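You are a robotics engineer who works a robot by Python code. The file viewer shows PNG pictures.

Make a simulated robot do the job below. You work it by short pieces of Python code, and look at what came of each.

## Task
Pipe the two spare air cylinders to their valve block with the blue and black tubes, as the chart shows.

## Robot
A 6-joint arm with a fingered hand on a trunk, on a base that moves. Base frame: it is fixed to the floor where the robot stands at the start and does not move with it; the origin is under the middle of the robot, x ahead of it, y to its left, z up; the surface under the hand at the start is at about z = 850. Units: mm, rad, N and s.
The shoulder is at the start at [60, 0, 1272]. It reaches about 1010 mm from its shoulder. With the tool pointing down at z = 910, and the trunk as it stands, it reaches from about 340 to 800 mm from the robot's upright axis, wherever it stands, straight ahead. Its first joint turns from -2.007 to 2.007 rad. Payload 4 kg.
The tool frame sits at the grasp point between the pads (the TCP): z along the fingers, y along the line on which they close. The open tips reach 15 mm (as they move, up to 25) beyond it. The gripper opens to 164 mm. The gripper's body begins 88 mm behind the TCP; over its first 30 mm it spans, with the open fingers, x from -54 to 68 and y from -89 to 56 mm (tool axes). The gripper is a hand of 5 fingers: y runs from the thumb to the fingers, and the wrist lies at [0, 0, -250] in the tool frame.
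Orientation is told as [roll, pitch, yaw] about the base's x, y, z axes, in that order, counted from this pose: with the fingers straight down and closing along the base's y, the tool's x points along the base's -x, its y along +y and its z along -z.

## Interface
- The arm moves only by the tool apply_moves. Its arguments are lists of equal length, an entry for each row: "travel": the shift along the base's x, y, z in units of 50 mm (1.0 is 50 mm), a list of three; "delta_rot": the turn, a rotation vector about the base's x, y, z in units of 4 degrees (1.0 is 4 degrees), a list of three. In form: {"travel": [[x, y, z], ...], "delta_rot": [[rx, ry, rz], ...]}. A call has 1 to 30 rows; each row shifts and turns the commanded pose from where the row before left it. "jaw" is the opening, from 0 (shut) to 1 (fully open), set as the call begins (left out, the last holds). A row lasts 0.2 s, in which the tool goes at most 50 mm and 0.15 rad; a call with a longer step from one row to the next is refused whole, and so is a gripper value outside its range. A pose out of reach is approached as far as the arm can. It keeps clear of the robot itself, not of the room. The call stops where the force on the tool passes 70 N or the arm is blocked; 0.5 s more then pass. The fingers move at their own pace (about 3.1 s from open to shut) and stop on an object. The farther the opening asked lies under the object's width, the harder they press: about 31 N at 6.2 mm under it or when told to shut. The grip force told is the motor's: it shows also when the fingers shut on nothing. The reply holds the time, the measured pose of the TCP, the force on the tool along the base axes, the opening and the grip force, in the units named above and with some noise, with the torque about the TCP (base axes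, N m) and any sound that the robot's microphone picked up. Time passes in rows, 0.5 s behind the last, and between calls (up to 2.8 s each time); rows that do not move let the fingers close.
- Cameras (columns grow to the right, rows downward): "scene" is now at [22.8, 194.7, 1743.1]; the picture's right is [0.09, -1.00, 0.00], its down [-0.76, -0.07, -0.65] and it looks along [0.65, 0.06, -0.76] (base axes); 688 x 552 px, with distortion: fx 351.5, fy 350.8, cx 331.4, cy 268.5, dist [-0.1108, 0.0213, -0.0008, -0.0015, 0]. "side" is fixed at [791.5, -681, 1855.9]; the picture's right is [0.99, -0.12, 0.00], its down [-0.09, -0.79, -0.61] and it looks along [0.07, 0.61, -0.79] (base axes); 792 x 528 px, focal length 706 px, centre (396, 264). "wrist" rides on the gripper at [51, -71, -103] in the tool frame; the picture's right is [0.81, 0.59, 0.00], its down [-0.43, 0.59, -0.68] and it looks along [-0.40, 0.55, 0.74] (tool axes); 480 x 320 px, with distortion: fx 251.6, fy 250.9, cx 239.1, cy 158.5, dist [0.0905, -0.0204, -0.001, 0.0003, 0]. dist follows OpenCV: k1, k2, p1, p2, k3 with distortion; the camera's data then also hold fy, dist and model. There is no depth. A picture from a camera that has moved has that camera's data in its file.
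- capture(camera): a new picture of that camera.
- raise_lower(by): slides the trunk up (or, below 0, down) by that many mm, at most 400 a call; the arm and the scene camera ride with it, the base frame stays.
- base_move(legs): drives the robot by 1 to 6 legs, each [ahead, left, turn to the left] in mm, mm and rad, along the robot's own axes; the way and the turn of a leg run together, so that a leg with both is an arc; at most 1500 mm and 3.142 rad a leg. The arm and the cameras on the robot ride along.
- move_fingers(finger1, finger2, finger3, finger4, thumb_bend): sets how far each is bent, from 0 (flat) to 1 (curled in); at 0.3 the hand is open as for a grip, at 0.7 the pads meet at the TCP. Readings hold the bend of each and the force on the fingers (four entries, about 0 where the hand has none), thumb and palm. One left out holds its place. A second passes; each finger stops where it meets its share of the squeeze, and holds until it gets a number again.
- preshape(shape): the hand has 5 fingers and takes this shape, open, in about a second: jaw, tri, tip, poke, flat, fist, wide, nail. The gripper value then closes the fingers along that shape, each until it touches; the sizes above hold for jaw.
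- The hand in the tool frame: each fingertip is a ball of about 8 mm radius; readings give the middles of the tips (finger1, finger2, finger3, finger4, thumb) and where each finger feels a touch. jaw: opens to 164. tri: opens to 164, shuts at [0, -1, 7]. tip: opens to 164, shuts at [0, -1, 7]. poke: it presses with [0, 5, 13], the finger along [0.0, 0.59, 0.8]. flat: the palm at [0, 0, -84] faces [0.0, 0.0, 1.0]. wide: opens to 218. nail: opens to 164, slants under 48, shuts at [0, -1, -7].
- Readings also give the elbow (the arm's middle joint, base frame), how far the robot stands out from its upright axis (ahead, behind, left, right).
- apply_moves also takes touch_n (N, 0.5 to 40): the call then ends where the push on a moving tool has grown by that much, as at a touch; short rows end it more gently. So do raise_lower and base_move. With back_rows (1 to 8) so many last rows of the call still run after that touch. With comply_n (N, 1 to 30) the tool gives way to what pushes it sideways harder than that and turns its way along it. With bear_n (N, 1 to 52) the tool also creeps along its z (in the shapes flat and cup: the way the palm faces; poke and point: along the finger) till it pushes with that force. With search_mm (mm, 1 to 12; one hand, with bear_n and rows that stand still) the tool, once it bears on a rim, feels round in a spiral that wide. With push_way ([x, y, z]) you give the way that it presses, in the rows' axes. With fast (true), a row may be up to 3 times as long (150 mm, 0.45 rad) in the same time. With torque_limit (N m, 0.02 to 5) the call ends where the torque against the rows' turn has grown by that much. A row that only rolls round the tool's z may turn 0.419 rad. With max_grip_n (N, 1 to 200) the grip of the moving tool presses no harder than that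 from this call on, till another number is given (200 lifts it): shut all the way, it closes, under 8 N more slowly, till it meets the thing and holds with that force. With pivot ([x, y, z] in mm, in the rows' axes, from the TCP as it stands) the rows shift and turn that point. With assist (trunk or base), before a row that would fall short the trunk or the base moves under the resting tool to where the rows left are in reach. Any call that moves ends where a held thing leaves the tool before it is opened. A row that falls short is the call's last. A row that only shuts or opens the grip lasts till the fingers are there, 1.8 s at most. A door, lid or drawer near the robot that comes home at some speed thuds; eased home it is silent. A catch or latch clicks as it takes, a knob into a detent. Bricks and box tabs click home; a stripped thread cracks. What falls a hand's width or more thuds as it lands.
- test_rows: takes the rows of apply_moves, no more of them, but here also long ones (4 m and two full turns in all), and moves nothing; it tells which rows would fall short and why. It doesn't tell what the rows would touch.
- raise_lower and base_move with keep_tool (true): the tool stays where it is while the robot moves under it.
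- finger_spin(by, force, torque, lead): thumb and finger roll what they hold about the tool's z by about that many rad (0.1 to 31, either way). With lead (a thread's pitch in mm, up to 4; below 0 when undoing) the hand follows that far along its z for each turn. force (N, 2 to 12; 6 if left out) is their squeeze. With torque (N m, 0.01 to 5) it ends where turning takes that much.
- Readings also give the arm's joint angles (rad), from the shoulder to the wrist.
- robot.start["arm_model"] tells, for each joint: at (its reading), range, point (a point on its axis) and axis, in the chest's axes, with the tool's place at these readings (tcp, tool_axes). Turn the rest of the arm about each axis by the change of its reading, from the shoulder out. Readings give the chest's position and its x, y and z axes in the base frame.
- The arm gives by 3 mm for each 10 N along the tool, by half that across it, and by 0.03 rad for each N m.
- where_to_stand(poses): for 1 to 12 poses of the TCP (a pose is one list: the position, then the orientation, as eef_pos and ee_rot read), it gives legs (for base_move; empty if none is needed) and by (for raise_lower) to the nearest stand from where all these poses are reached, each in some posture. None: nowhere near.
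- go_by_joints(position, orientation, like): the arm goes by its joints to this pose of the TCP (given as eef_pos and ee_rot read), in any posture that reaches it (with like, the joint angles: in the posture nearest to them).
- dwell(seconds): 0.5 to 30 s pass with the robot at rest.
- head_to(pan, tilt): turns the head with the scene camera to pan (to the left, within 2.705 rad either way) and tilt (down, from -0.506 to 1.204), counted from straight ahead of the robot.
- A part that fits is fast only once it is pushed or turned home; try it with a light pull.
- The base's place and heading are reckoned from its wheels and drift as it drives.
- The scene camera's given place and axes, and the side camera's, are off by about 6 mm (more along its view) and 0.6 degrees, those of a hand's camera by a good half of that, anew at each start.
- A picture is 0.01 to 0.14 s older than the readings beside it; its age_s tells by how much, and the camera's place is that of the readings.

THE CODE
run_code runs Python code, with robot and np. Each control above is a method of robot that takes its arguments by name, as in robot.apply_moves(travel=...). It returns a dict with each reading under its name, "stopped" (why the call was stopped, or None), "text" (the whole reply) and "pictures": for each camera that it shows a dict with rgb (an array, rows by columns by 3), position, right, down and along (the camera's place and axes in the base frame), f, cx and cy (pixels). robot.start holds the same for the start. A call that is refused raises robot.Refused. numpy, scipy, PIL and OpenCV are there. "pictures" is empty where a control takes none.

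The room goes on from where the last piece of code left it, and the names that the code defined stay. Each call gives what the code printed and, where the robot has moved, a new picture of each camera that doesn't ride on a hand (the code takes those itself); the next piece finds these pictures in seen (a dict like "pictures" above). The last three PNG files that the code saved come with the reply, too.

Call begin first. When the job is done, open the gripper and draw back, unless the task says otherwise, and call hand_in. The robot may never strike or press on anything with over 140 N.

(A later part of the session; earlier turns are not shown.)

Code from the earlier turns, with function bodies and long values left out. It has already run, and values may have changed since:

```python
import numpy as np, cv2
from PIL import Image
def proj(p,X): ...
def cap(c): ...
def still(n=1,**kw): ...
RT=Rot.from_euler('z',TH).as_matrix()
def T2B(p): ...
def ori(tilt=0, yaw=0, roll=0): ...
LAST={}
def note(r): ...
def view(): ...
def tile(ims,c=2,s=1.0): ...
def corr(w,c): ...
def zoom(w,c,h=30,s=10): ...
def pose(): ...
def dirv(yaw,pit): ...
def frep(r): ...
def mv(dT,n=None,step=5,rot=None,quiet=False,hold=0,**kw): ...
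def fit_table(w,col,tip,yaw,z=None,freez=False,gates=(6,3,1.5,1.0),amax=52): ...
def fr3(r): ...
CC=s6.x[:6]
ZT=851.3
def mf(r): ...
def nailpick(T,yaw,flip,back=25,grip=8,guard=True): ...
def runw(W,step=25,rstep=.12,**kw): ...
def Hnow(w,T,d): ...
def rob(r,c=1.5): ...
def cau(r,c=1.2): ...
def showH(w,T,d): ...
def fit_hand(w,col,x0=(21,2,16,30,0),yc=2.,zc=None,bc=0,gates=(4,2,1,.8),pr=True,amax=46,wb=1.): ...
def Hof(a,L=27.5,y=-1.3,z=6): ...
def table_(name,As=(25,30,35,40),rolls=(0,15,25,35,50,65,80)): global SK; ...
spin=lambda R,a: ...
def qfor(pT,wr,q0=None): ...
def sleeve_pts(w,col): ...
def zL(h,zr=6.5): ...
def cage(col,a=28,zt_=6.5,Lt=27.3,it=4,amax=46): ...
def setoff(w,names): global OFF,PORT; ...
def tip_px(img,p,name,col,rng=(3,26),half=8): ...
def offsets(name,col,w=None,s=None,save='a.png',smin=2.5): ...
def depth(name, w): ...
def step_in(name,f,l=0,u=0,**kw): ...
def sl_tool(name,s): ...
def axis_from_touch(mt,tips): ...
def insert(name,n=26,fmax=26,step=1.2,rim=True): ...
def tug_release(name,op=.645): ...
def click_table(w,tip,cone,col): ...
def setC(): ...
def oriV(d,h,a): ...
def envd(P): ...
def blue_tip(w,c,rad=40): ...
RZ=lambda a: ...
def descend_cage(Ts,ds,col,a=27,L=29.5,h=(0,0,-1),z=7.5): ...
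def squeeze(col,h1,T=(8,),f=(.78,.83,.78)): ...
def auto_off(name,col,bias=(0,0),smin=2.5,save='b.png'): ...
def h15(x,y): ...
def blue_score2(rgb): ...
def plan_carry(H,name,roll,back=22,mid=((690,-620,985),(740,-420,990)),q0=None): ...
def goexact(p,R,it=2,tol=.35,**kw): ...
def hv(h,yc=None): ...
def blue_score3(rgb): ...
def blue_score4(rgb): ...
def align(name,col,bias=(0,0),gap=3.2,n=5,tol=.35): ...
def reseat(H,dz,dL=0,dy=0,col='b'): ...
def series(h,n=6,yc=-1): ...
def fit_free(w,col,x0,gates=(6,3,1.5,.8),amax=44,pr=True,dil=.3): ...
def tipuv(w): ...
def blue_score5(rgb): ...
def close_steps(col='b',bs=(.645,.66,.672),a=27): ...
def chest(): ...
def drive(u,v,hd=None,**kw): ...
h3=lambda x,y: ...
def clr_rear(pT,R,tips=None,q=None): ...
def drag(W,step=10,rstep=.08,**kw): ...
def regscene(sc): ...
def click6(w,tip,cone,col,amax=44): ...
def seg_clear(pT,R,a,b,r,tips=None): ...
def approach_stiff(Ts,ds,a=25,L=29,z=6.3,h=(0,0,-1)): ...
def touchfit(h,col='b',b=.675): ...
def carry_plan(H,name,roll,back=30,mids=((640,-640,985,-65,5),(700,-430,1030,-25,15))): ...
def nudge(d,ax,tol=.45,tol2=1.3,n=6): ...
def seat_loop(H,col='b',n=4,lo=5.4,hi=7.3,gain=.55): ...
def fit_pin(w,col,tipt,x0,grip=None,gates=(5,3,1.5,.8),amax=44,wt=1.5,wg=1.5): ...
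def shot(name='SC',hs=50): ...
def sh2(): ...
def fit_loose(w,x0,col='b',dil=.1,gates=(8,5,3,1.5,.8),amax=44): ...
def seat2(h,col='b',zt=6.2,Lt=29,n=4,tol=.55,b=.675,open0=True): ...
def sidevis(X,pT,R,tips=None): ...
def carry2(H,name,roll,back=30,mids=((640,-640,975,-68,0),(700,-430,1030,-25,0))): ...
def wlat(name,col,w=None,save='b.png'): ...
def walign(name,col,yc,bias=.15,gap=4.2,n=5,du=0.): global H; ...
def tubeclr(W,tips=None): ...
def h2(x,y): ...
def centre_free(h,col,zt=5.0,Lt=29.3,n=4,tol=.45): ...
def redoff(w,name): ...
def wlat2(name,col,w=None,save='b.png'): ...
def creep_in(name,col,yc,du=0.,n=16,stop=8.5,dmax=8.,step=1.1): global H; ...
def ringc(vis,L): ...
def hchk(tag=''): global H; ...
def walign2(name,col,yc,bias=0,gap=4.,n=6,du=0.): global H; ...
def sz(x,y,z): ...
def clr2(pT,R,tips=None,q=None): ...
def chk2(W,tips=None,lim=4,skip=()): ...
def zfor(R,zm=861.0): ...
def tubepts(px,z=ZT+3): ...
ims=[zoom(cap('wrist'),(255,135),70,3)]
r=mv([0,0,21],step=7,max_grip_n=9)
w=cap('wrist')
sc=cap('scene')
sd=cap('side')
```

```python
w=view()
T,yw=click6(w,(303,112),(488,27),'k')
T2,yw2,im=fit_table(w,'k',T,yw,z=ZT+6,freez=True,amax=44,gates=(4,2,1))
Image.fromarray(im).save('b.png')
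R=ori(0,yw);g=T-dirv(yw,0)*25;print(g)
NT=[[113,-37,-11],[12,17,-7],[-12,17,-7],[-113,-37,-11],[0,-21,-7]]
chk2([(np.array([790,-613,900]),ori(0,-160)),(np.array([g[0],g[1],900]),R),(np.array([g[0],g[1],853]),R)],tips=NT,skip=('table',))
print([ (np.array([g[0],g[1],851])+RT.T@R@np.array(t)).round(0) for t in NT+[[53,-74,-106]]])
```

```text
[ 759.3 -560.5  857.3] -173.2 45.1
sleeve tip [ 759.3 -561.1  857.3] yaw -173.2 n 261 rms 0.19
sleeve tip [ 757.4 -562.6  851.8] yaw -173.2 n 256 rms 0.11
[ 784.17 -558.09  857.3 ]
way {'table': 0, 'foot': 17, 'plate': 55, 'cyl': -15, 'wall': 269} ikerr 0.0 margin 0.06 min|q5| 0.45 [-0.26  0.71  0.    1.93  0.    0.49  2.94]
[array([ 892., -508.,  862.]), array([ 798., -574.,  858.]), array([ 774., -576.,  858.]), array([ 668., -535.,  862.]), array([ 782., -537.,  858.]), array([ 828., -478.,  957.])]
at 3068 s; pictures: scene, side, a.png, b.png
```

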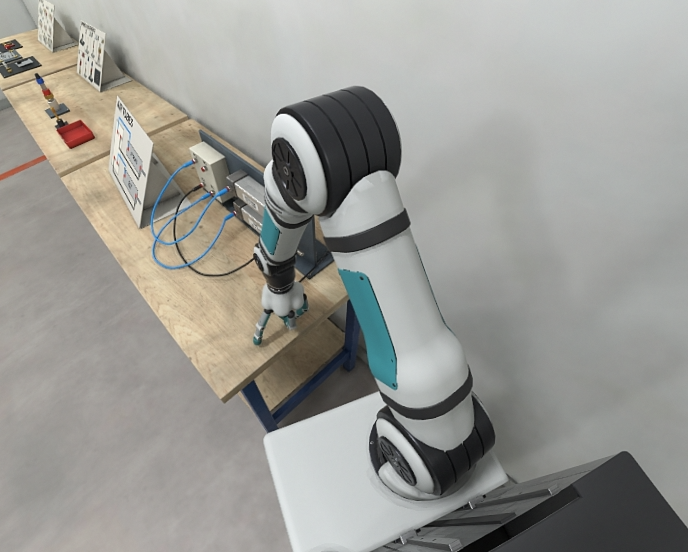

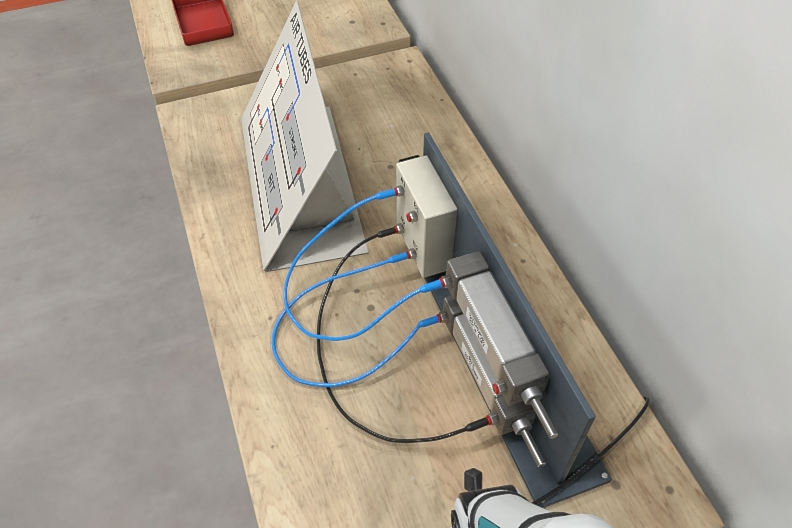

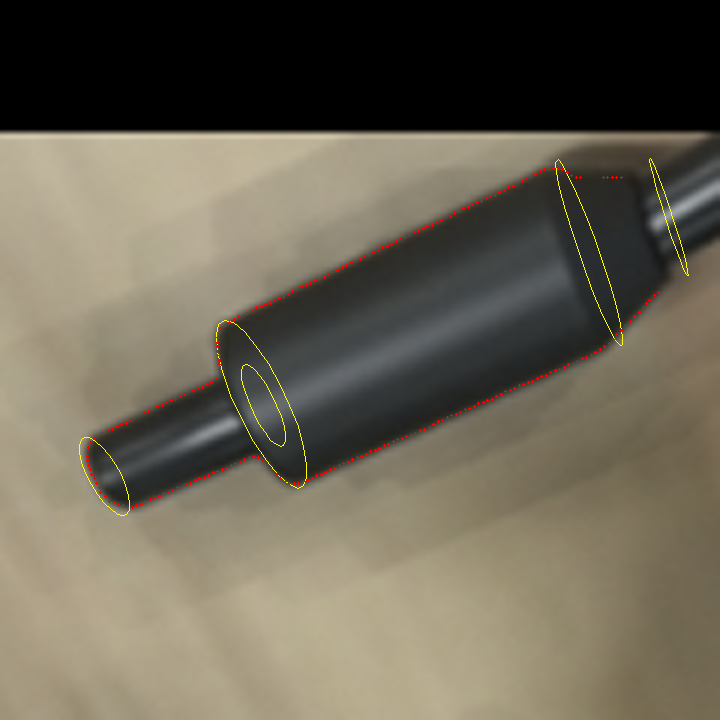

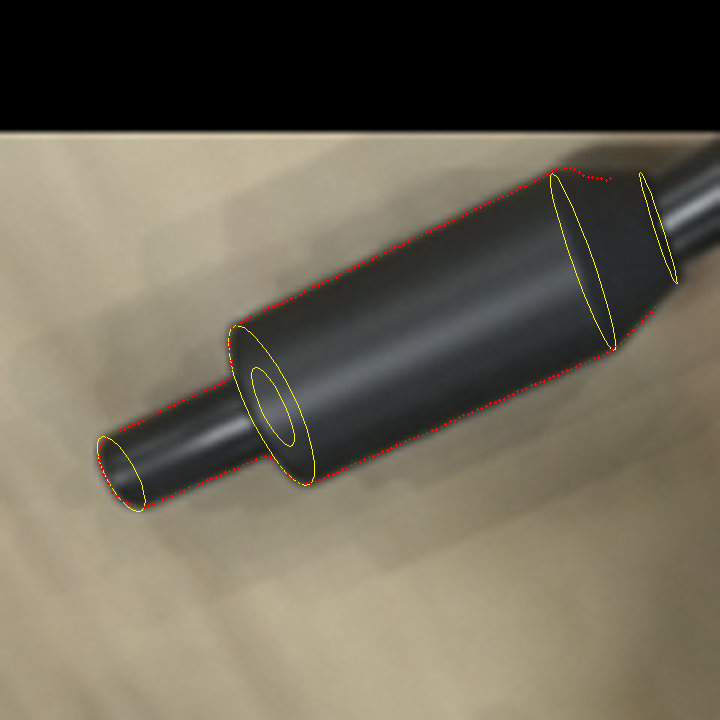

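```python
TK=np.array([758.8,-561.5,857.3]);YK=-173.2
r=mv([0,-5,30],step=10,quiet=True,jaw=.16)
W=[(np.array([765,-615,925]),ori(0,y_)) for y_ in(-160,-115,-70,-30)]+[(np.array([785,-575,915]),ori(0,6.8))]
ok=chk2(W,tips=NT,skip=('table',))
if ok:
    r=runw(W,step=20,rstep=.14)
    w=view();Image.fromarray(cv2.resize(w['rgb'],None,fx=2,fy=2,interpolation=cv2.INTER_CUBIC)).save('b.png');frep(LAST)
    p=corr(w,CC);print(proj(p,T2B(TK))*2,proj(p,T2B(TK-dirv(YK,0)*46))*2)
```

```text
way {'table': 58, 'foot': 66, 'plate': 76, 'cyl': 15, 'wall': 266} ikerr 0.0 margin 0.26 min|q5| 0.51 [-0.26  0.54  0.    2.02  0.    0.58 -0.21]
at [ 785.9 -576.3  913.7] F [ 0.1 -0.4  1.1] err [ 0.9 -1.3 -1.3] rot 0.50deg q [-0.26  0.54  0.    2.02 -0.01  0.58 -0.2 ] 
bend [0.0, 0.69, 0.7, 0.0, 0.58] tips [[111.8, -36.6, -10.3], [13.5, 16.5, -7.3], [-11.4, 17.1, -7.5], [-111.5, -36.0, -8.9], [-0.7, -21.1, -7.3]] ff [0.0, 0.1, 0.0, 0.1, 0.0, 0.0] grip 0.1 open 26.4
[576.93 198.72] [469.33 262.33]
at 3078 s; pictures: scene, side, b.png
```

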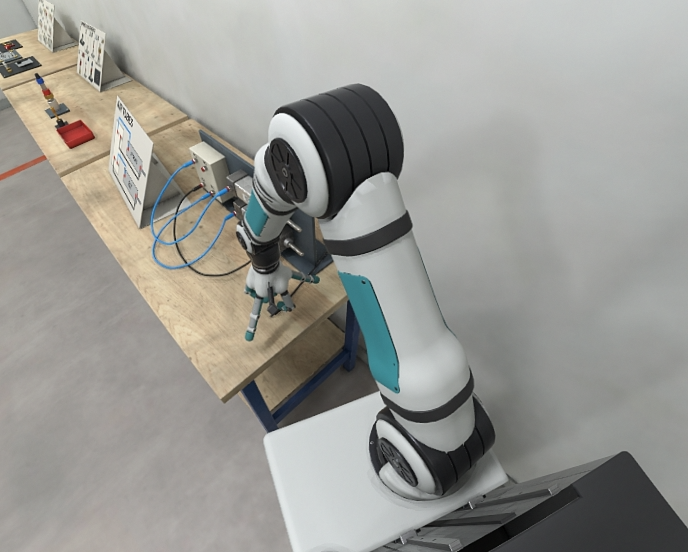

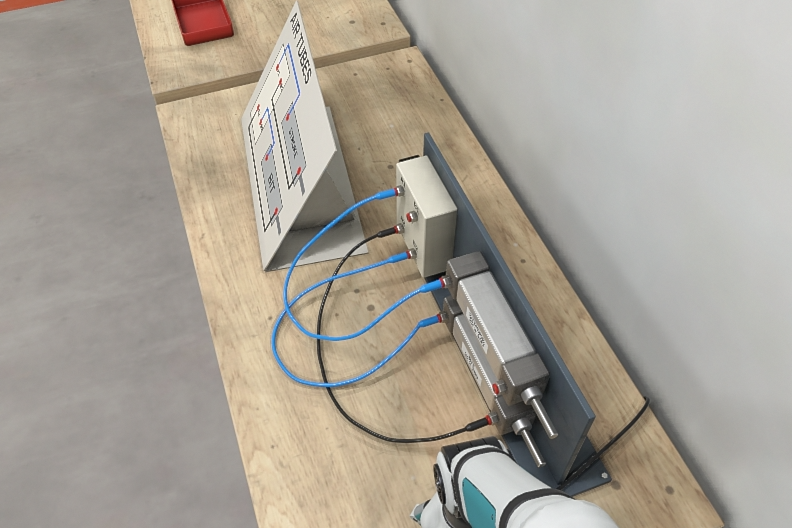

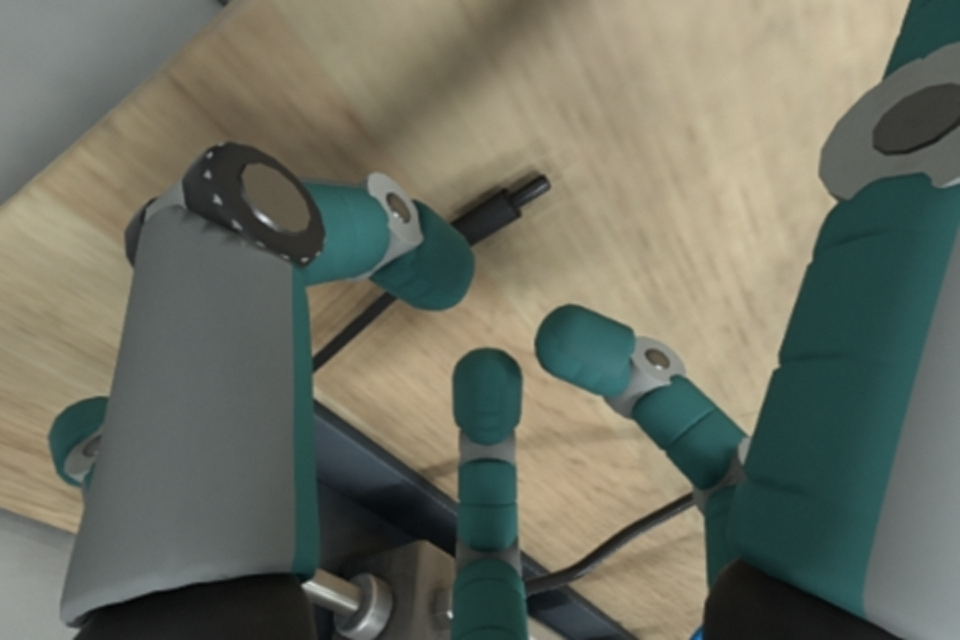

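```python
w=view()
T,yw=click6(w,(546,183),(440,245),'k',amax=30)
print(T-TK)
if np.linalg.norm(T-TK)<25 and abs((yw-YK+180)%360-180)<15:
    TK,YK=T.copy(),yw
    r=nailpick(TK,YK,True,back=25,grip=9)
    r=mv([0,0,5],step=5);frep(r)
w=view();Image.fromarray(cv2.resize(w['rgb'],None,fx=2,fy=2,interpolation=cv2.INTER_CUBIC)).save('b.png')
```

```text
[ 765.8 -572.4  857.3] -175.1 44.5
sleeve tip [ 765.4 -573.1  857.3] yaw -174.0 n 116 rms 0.27
[  6.6  -11.56  -0.  ]
at [ 787.6 -567.6  850.6] F [-0.1 -0.3  0. ] q [-0.25  0.7   0.    1.97 -0.01  0.47 -0.19] STOP stopped in row 13: the force on the tool changed by as much as was asked; the commanded pose now lies on the row's line, as far along as the tool got
open 12.5 grip 4.6 tips [[7.3, 11.0, -7.3], [-8.1, 10.7, -7.7], [-0.4, -13.3, -6.9]] ff [3.0, 2.0, 1.9, 3.1, 3.4, 0.0] F [ 0.2 -0.2  6.2] ['touch: [[106.4, -35.0, 0.8], [6.3, 5.0, -7.7], [-6.3, 5.2, -7.0], [-105.6, -33.5, 1.6], [-0.1, -7.3, -8.2]]']
at [ 786.6 -567.8  864.7] F [0.1 0.7 0.1] q [-0.25  0.66  0.    1.98 -0.01  0.49 -0.19] 
open 11.3 grip 8.8 tips [[7.1, 10.0, -7.6], [-7.5, 9.8, -8.7], [-0.4, -13.3, -6.9]] ff [0.1, 4.3, 3.9, 0.1, 6.6, 0.1] F [0.1 0.7 0.1] ['touch: [-, [6.1, 5.3, -6.8], [-6.2, 6.3, -6.9], -, [-0.3, -7.5, -7.7]]']
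at [ 786.9 -567.7  870.2] F [-0.8  0.1 -0.5] q [-0.25  0.65  0.    1.99 -0.01  0.5  -0.19] 
bend [0.2, 0.73, 0.73, 0.18, 0.62] tips [[94.9, -32.0, 3.2], [7.1, 10.0, -7.6], [-7.5, 9.8, -8.7], [-98.7, -32.0, 0.2], [-0.4, -13.3, -6.9]] ff [0.0, 4.2, 4.0, 0.1, 6.7, 0.0] grip 9.3 open 11.3
at 3090 s; pictures: scene, side, a.png, b.png
```

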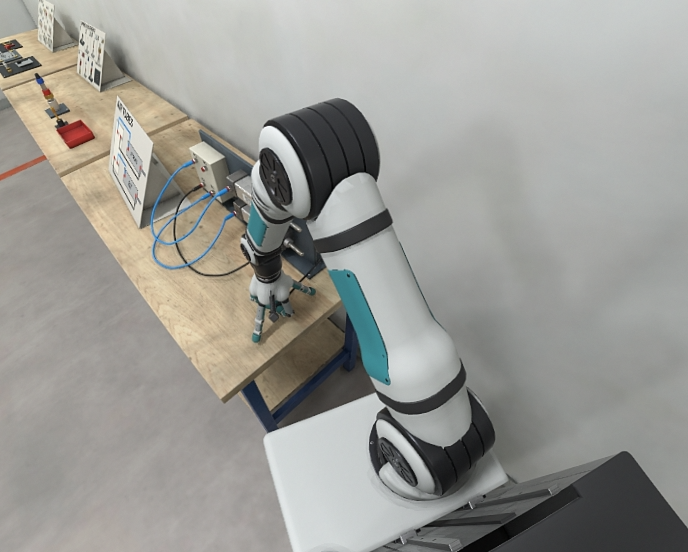

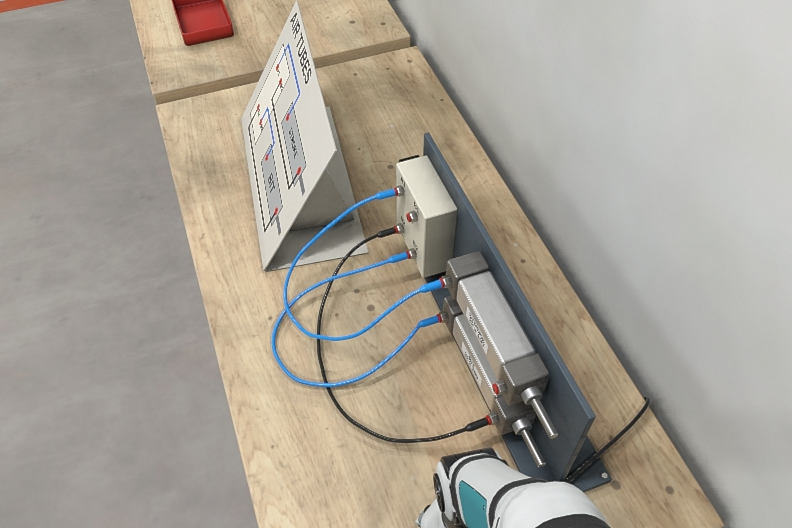

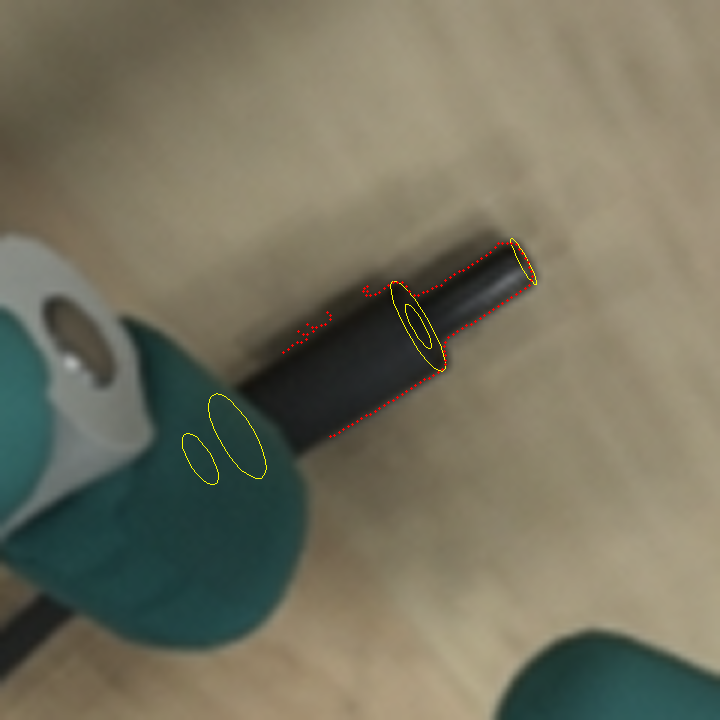

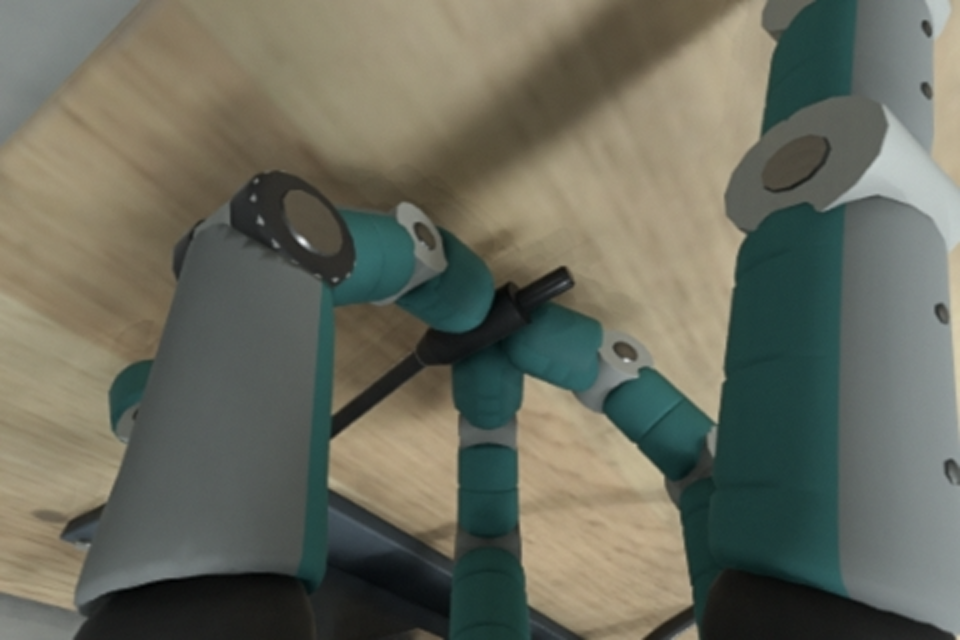

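```python
Z0=871
W=[(np.array([740,-574,Z0]),ori(0,7)),(np.array([680,-583,Z0]),ori(0,8)),(np.array([620,-592,Z0]),ori(0,9)),(np.array([575,-598,Z0]),ori(0,9))]
chk2(W)
r=drag(W,step=8,rstep=.05);fr3(r)
```

```text
way {'table': 7, 'foot': 58, 'plate': 98, 'cyl': 60, 'wall': 289} ikerr 0.0 margin 0.55 min|q5| 0.49 [-0.71  0.65  0.    1.98 -0.    0.51  0.21]
at [ 743.  -575.1  871.7] F [ 1.6  0.6 -0.2] err [ 3.  -1.1  0.7] rot 0.14deg q [-0.35  0.63  0.    2.02  0.01  0.49 -0.13] 
   ff [0.0, 4.6, 3.9, 0.0, 7.1, 0.0]
at [ 680.1 -581.8  869.7] F [ 0.9  0.6 -0.2] err [ 0.1  1.2 -1.3] rot 0.12deg q [-0.48  0.63  0.    2.02  0.    0.49 -0.01] 
   ff [0.0, 4.3, 4.3, 0.0, 6.4, 0.0]
at [ 617.5 -591.   873.3] F [ 1.5 -0.1 -0.4] err [-2.5  1.   2.3] rot 0.32deg q [-0.61  0.63  0.    2.02  0.01  0.49  0.1 ] 
   ff [0.1, 4.3, 4.4, 0.0, 6.4, 0.0]
at [ 575.2 -598.5  871.2] F [ 1.   0.2 -0.3] err [ 0.2 -0.5  0.2] rot 0.36deg q [-0.71  0.65  0.    1.99  0.    0.51  0.2 ] 
   ff [0.0, 4.4, 4.7, 0.1, 7.4, 0.1]
open 10.4 grip 9.6 tips [[7.1, 10.0, -7.6], [-7.5, 9.8, -8.7], [-0.4, -13.3, -6.9]] ff [0.0, 4.4, 4.7, 0.1, 7.4, 0.1] F [ 1.   0.2 -0.3] ['touch: [-, [6.1, 4.5, -7.0], [-6.6, 5.4, -5.7], -, [0.6, -7.1, -7.0]]']
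at 3099 s; pictures: scene, side, a.png
```

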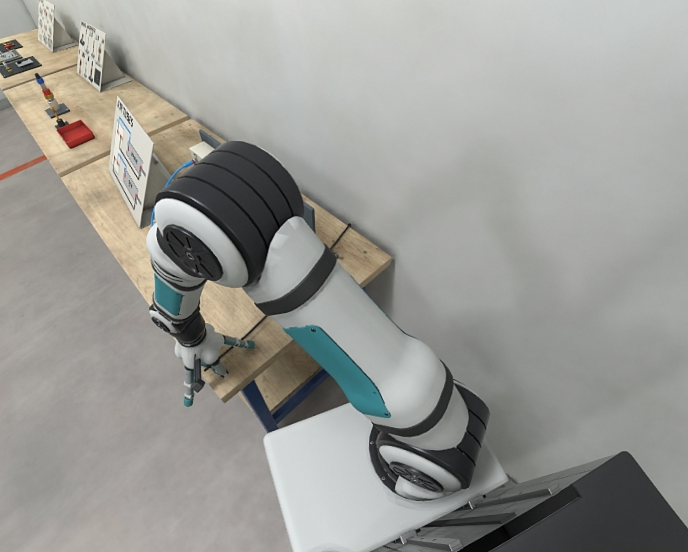

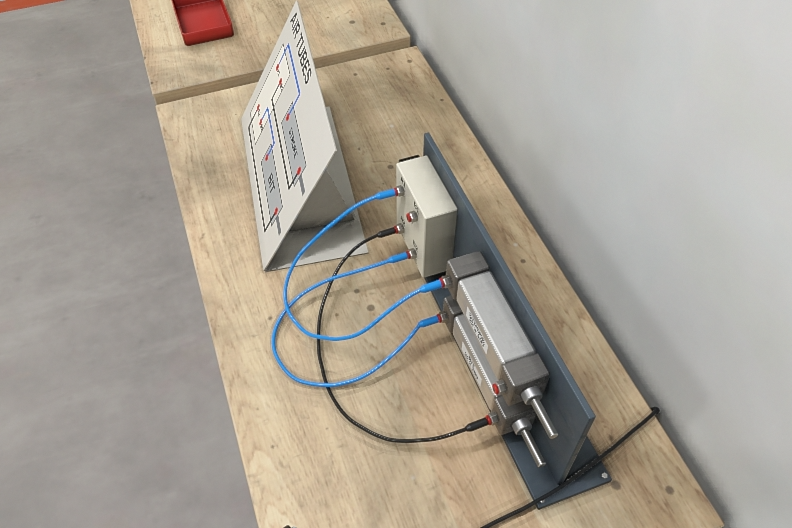

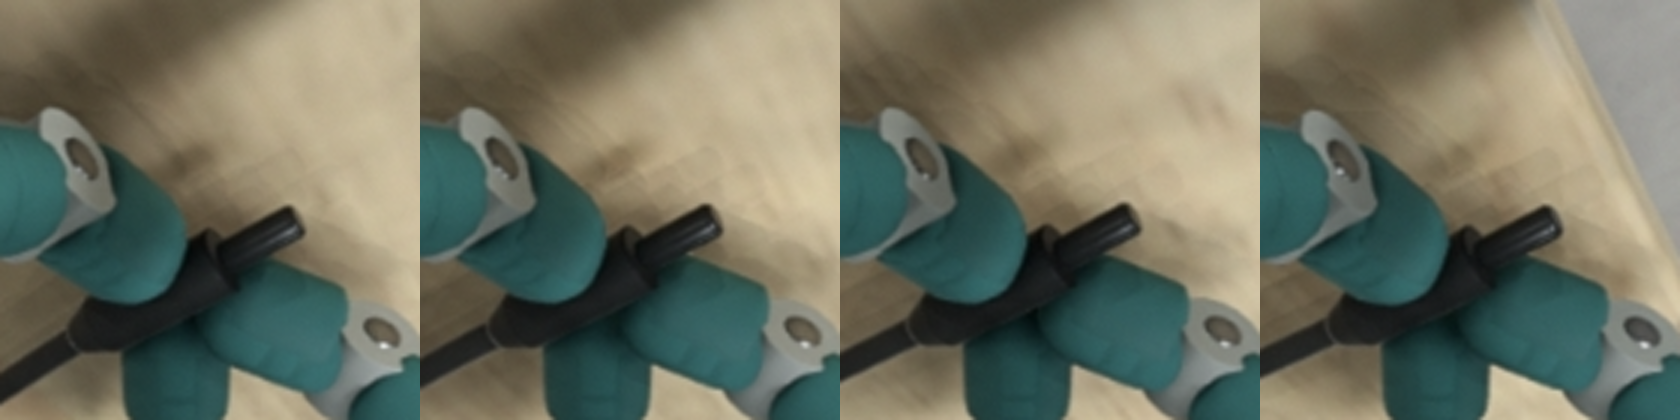

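```python
ims=[zoom(cap('side'),(645,418),35,6)]
for i in range(5):
    r=mv([-16,-2,0],step=3,touch_n=3,hold=2);print(mf(r),r['finger forces']);ims.append(zoom(cap('side'),(645,418),35,6))
    if r['stopped']: break
tile(ims,3).save('a.png')
```

```text
at [ 570.  -599.   870.2] F [2.6 1.7 0. ] q [-0.72  0.65  0.    1.98  0.    0.51  0.21] STOP stopped in row 4: the force on the tool changed by as much as was asked; the commanded pose now lies on the row's line, as far along as the tool got
[2.7 1.6 0. ] [0.0, 4.7, 5.0, 0.1, 7.9, 0.1]
at 3101 s; pictures: scene, side, a.png
```

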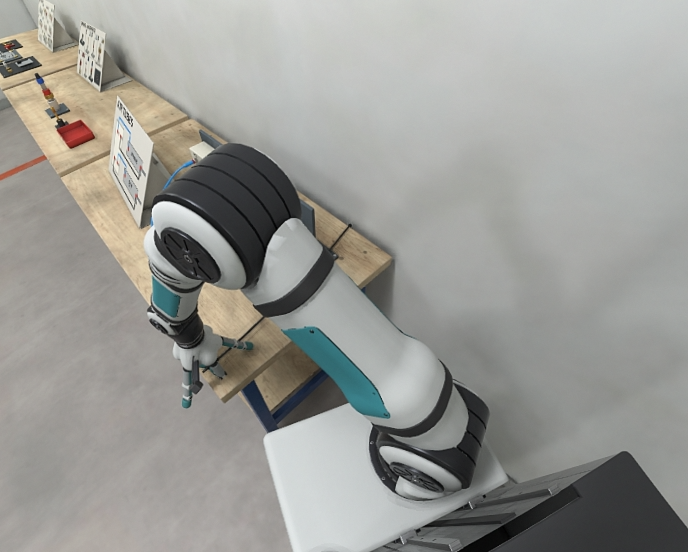

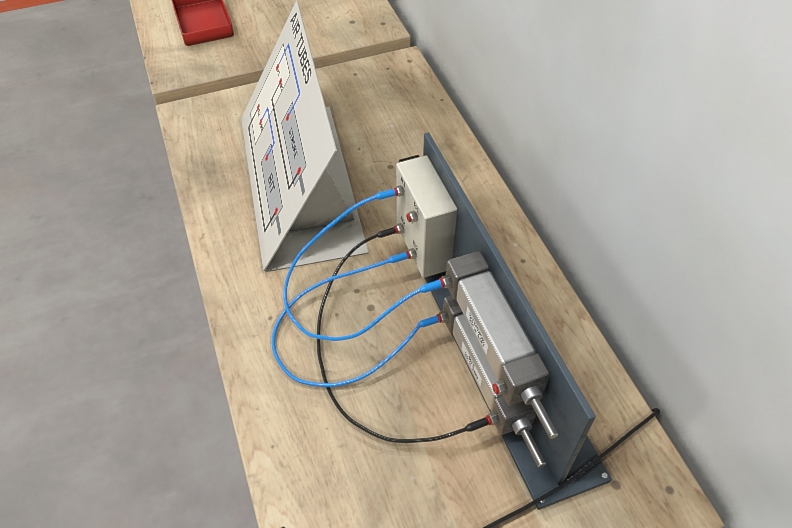

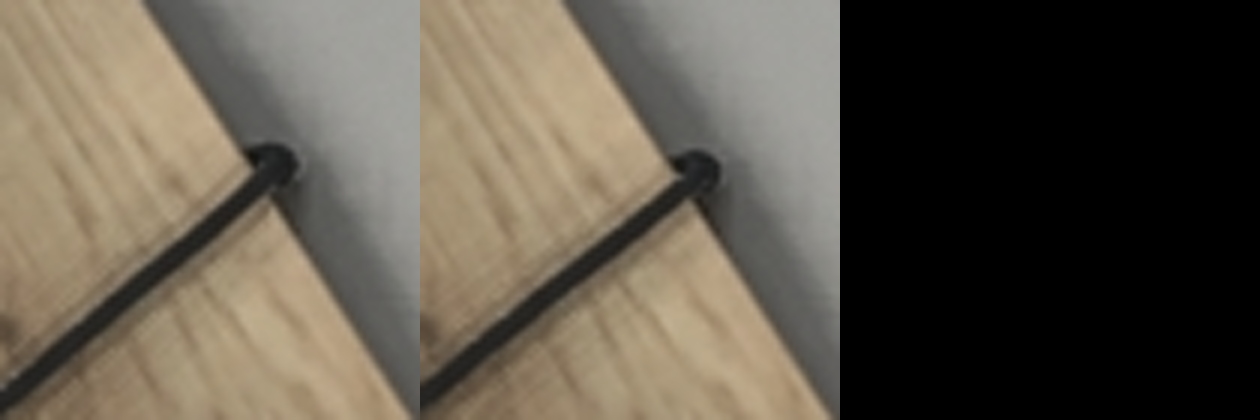

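```python
HK=np.array([1150.,-452,853])
def sph(yaw,pitch,rad):
    return HK+dirv(yaw,pitch)*rad, ori(-pitch,yaw+180)
print(dirv(-160,20))
W=[(np.array([580,-600,873]),ori(0,11)),sph(-163,7,590),sph(-160,14,590),sph(-158,22,590)]
print([x[0].round(0) for x in W],[(RT.T@x[1])[:,0].round(2) for x in W])
if chk2(W):
    r=drag(W,step=8,rstep=.04);fr3(r);print(mf(robot.dwell(seconds=1)))
    Image.fromarray(zoom(cap('side'),(645,418),50,8)).save('b.png')
```

```text
[-0.88 -0.32  0.34]
[array([ 580, -600,  873]), array([ 590., -623.,  925.]), array([ 612., -648.,  996.]), array([ 643., -657., 1074.])] [array([-0.98, -0.19,  0.  ]), array([-0.95, -0.29,  0.12]), array([-0.91, -0.33,  0.24]), array([-0.86, -0.35,  0.37])]
way {'table': 7, 'foot': 241, 'plate': 250, 'cyl': 191, 'wall': 382} ikerr 0.0 margin 0.38 min|q5| 0.51 [-0.38  0.15  0.    2.14  0.42  1.04 -0.6 ]
at [ 581.5 -601.3  874.3] F [-0.4  0.5 -0.8] err [ 1.5 -1.3  1.3] rot 0.10deg q [-0.7   0.64  0.    2.    0.    0.5   0.16] 
   ff [0.1, 5.0, 5.0, 0.0, 8.1, 0.1]
at [ 588.8 -623.3  923.8] F [ 0.   0.1 -0.6] err [-1.2 -0.1 -1.1] rot 0.34deg q [-0.63  0.48  0.    2.1   0.24  0.57 -0.22] 
   ff [0.0, 5.0, 4.6, 0.1, 7.8, 0.0]
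at [ 614.4 -647.2  994.7] F [ 0.9  0.  -1.1] err [ 2.3  0.6 -1.1] rot 0.08deg q [-0.52  0.28  0.    2.18  0.36  0.76 -0.44] 
   ff [0.0, 5.1, 4.4, 0.0, 7.6, 0.1]
at [ 641.6 -657.9 1074.6] F [ 0.9 -0.3 -1.4] err [-1.2 -0.9  0.6] rot 0.20deg q [-0.38  0.14  0.    2.14  0.42  1.03 -0.6 ] 
   ff [0.0, 4.9, 4.9, 0.0, 8.2, 0.1]
open 10.5 grip 9.7 tips [[7.1, 10.0, -7.6], [-7.6, 9.3, -7.8], [-0.4, -13.3, -6.9]] ff [0.0, 4.9, 4.9, 0.0, 8.2, 0.1] F [ 0.9 -0.3 -1.4] ['touch: [-, [6.4, 5.2, -6.0], [-5.9, 4.5, -4.5], -, [-0.6, -8.5, -7.3]]']
[ 0.3  0.2 -0.7]
at 3110 s; pictures: scene, side, a.png, b.png
```

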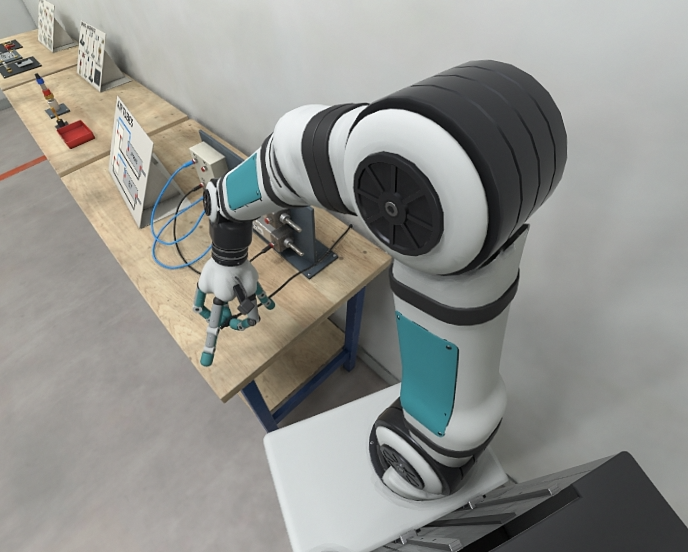

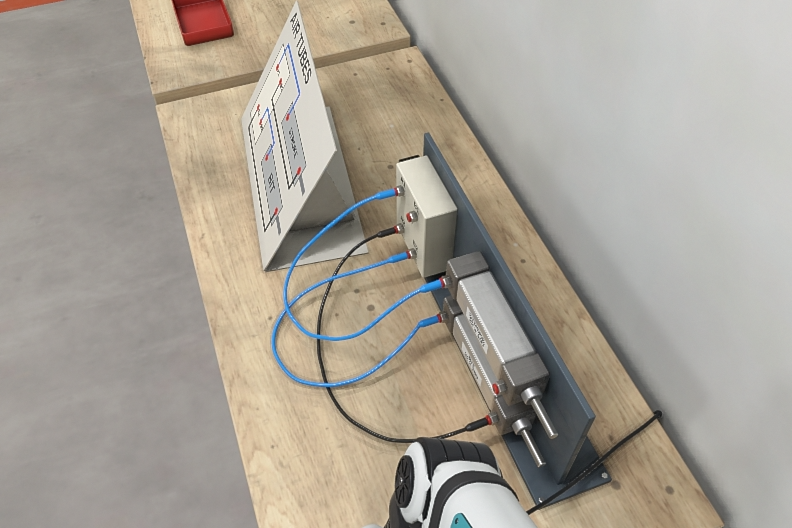

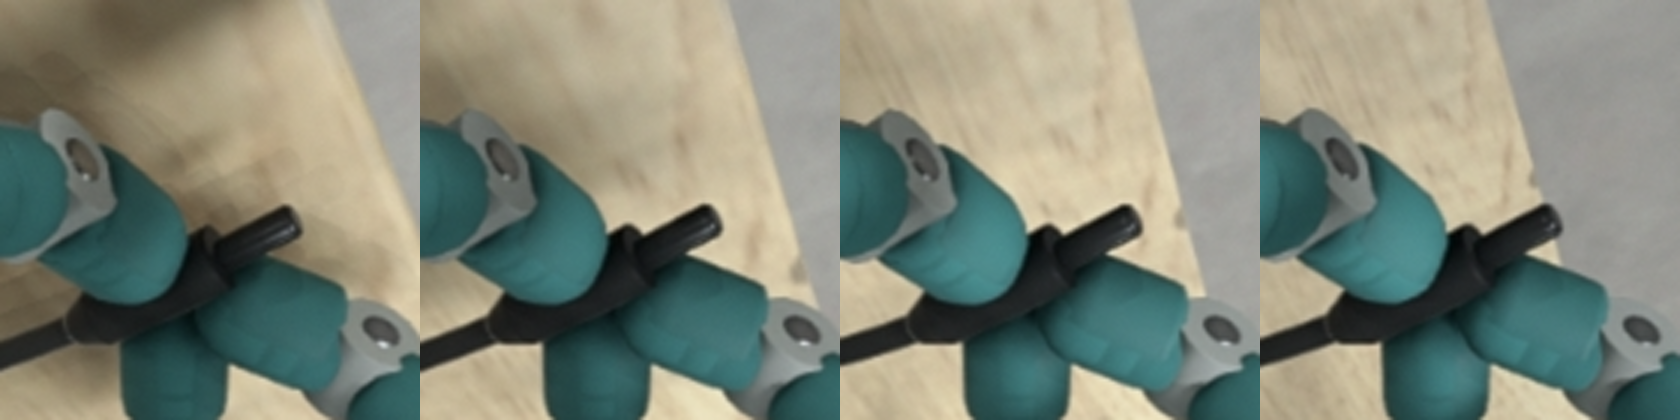

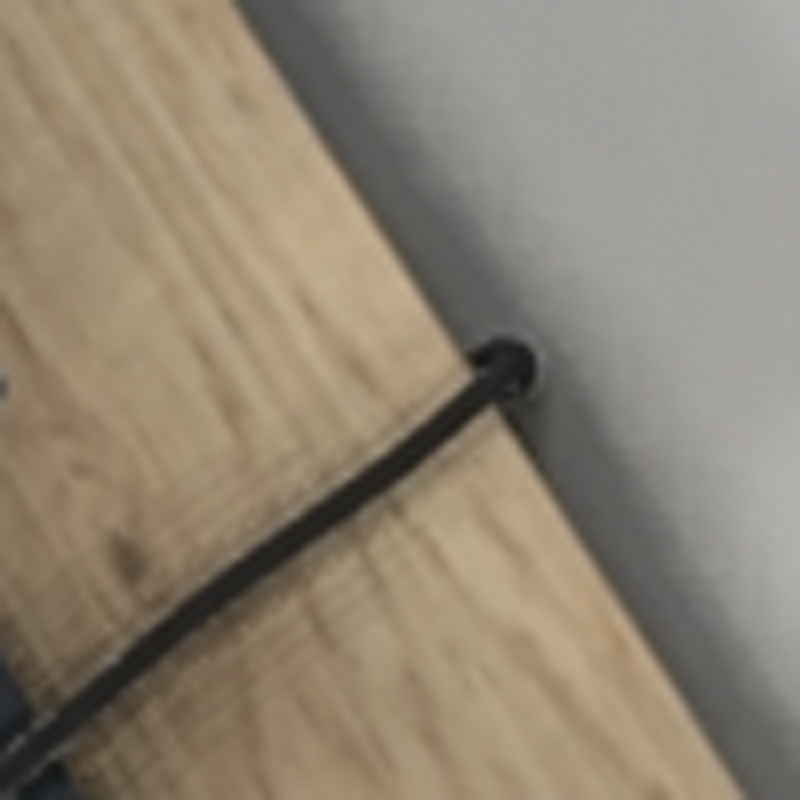

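```python
d=dirv(-160,26);ims=[]
for i in range(8):
    r=mv(d*8,step=3,touch_n=3.5,hold=3,quiet=True);print(pose()[0].round(0),mf(r),r['finger forces'],r['stopped']);ims.append(zoom(cap('side'),(645,418),35,5))
    if r['stopped'] or np.linalg.norm(mf(r))>3.5: break
tile(ims,4).save('a.png')
```

```text
[ 635. -659. 1078.] [ 0.4  0.1 -0.7] [0.1, 5.0, 5.0, 0.1, 8.3, 0.0] None
[ 628. -662. 1082.] [ 1.2 -0.  -0.8] [0.0, 5.0, 4.1, 0.0, 7.6, 0.1] None
[ 623. -663. 1085.] [ 2.   0.6 -1.1] [0.0, 5.0, 4.1, 0.0, 7.5, 0.1] None
[ 616. -667. 1091.] [-0.1  0.2  0.1] [0.0, 4.8, 4.7, 0.0, 7.7, 0.1] None
[ 608. -669. 1094.] [ 0.3  0.2 -0.4] [0.0, 4.6, 4.6, 0.0, 7.7, 0.0] None
[ 600. -671. 1097.] [ 0.2 -0.1 -0.3] [0.0, 4.4, 5.1, 0.0, 7.6, 0.1] None
[ 596. -675. 1100.] [ 0.2 -0.1 -0.5] [0.0, 4.4, 5.1, 0.1, 7.6, 0.0] None
[ 588. -677. 1103.] [ 0.3 -0.  -0.1] [0.0, 5.0, 4.8, 0.0, 7.2, 0.0] None
at 3123 s; pictures: scene, side, a.png
```

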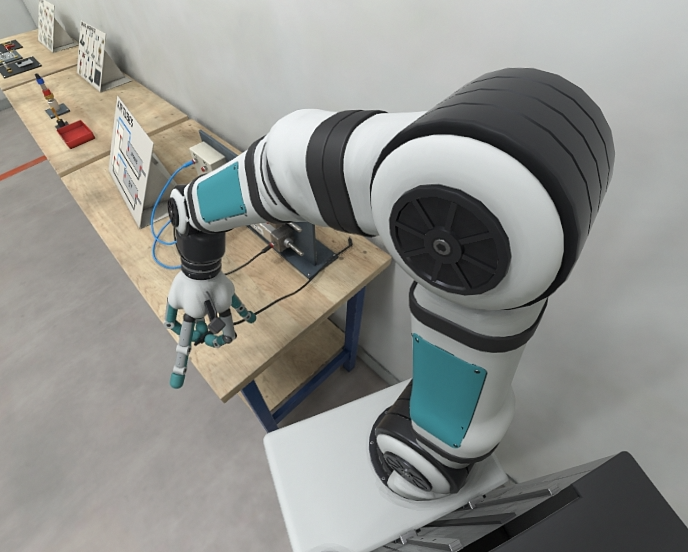

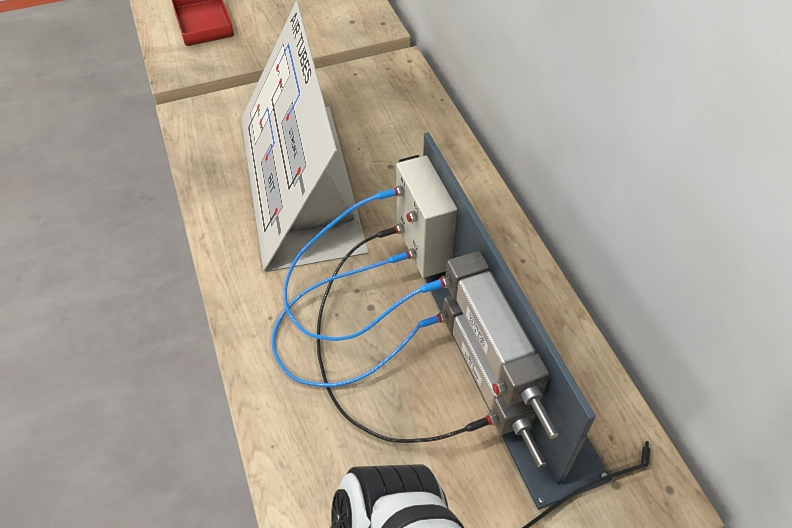

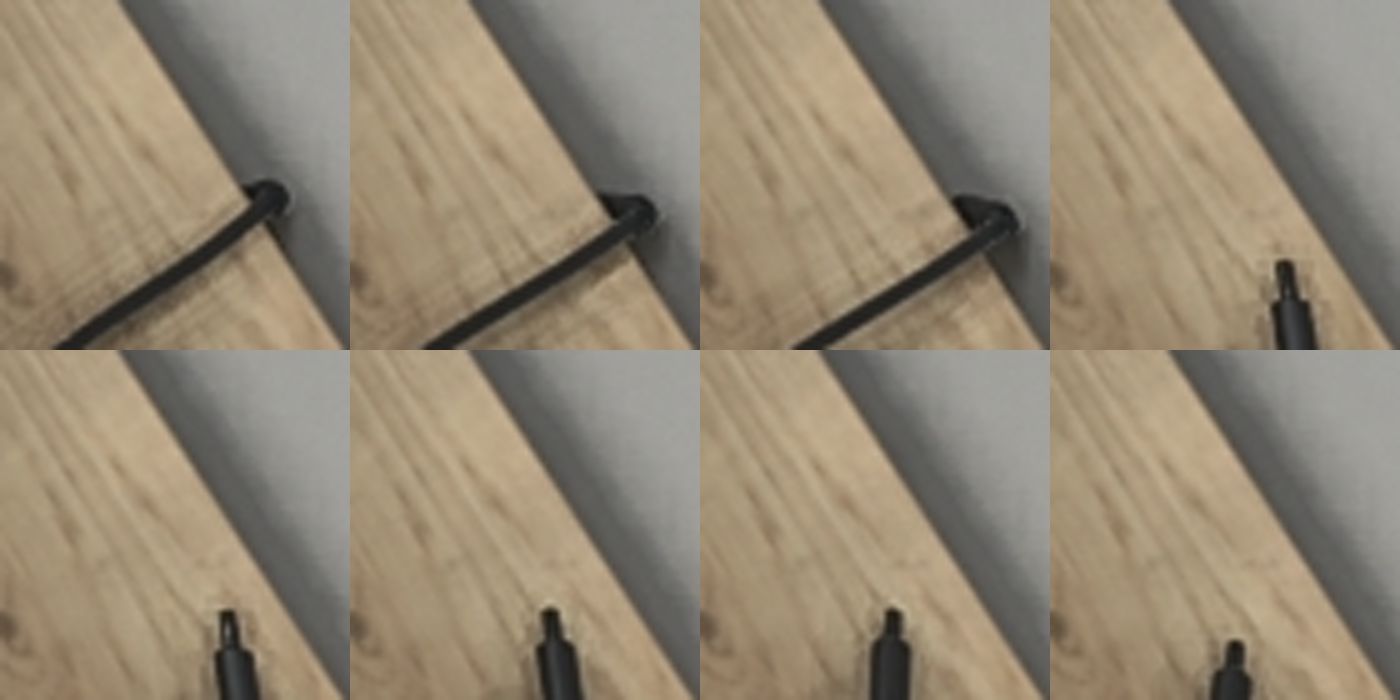

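```python
W=[(np.array([560,-660,1020]),ori(-17,17)),(np.array([515,-640,940]),ori(-10,13)),(np.array([490,-628,890]),ori(-2,10)),(np.array([482,-626,868]),ori(5,9))]
if chk2(W,skip=('table',)):
    r=drag(W,step=10,rstep=.04);fr3(r)
```

```text
way {'table': -3, 'foot': 309, 'plate': 310, 'cyl': 249, 'wall': 409} ikerr 0.0 margin 0.39 min|q5| 0.54 [-0.95  0.7   0.    1.89 -0.14  0.59  0.56]
at [ 560.4 -660.  1020.2] F [-0.5 -0.5 -1.1] err [0.4 0.  0.2] rot 0.34deg q [-0.62  0.23  0.    2.17  0.42  0.79 -0.34] 
   ff [0.0, 4.5, 4.7, 0.0, 7.1, 0.1]
at [ 516.8 -638.1  939.7] F [0.7 0.4 0.1] err [ 1.8  1.9 -0.3] rot 0.26deg q [-0.76  0.46  0.    2.08  0.31  0.59 -0.06] 
   ff [0.1, 5.2, 4.6, 0.1, 7.9, 0.0]
at [ 488.3 -628.1  892.1] F [-0.4 -0.  -0.4] err [-1.7 -0.1  2.1] rot 0.52deg q [-0.88  0.62  0.    1.96  0.07  0.56  0.3 ] 
   ff [0.1, 5.2, 4.8, 0.0, 7.9, 0.0]
at [ 482.2 -627.   867.5] F [ 0.5  0.1 -0.6] err [ 0.2 -1.  -0.5] rot 0.27deg q [-0.95  0.7   0.    1.9  -0.15  0.58  0.57] 
   ff [0.0, 4.3, 4.6, 0.0, 7.0, 0.0]
open 10.9 grip 9.1 tips [[7.1, 10.1, -8.2], [-7.6, 9.3, -7.8], [-0.4, -13.3, -6.9]] ff [0.0, 4.3, 4.6, 0.0, 7.0, 0.0] F [ 0.5  0.1 -0.6] ['touch: [-, [6.3, 5.2, -6.1], [-6.3, 4.4, -4.2], -, [-0.6, -6.9, -7.3]]']
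at 3131 s; pictures: scene, side, a.png
```

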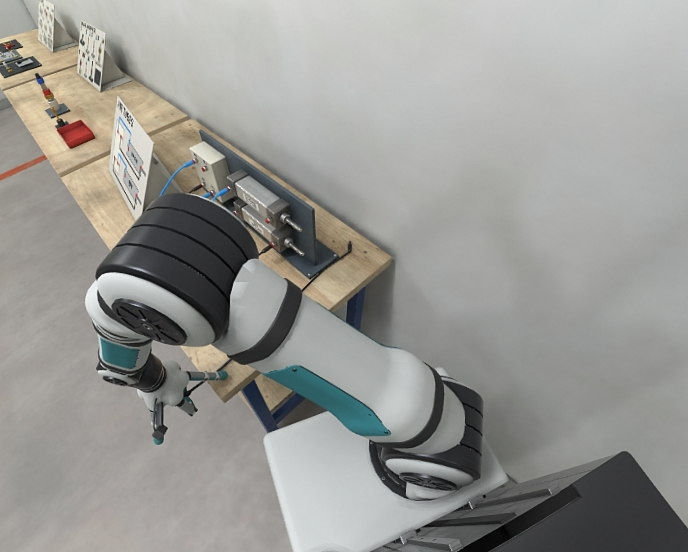

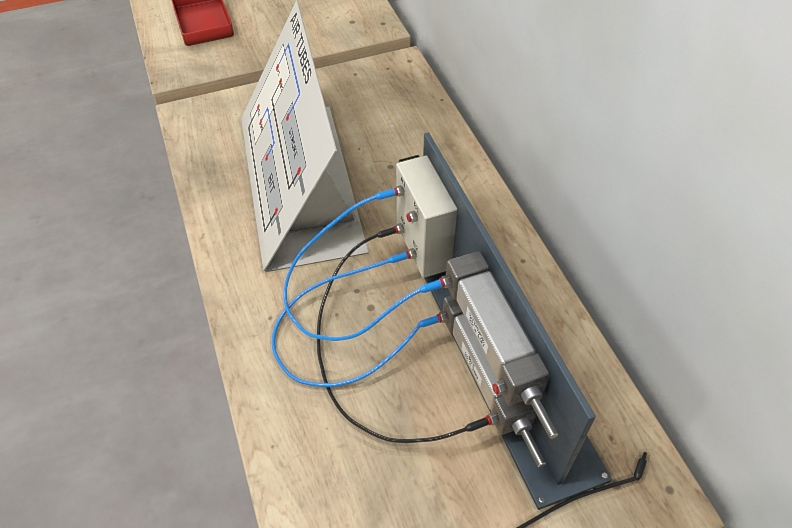

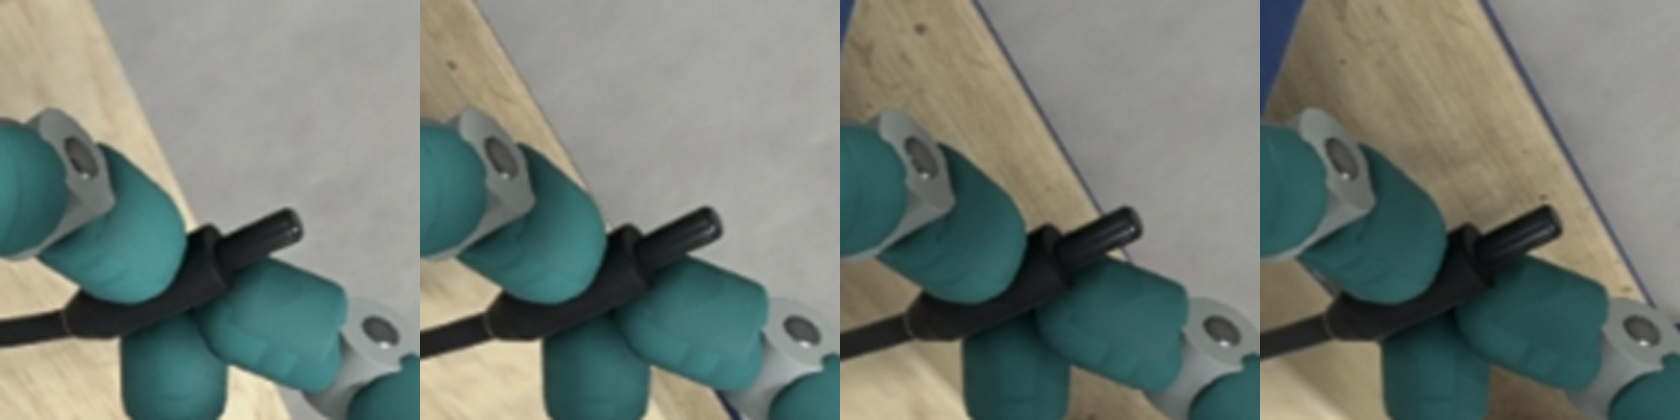

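```python
r=note(still(8,jaw=.2));frep(r)
ims=[cap('wrist')]
r=mv([0,0,35],step=7);ims.append(cap('wrist'))
r=note(robot.dwell(seconds=4));w=view();ims.append(w)
tile(ims,2,1.5).save('a.png')
```

```text
bend [0.0, 0.67, 0.67, 0.0, 0.56] tips [[112.2, -36.5, -10.6], [15.0, 20.3, -7.1], [-13.4, 19.4, -6.9], [-113.3, -37.0, -11.3], [0.0, -24.8, -7.1]] ff [0.1, 0.0, 0.1, 0.0, 0.0, 0.0] grip 0.0 open 32.8
at [ 481.8 -626.5  901.5] F [ 0.2 -0.4  0.1] q [-0.94  0.62  0.    1.92 -0.14  0.64  0.55]
at 3140 s; pictures: scene, side, a.png
```

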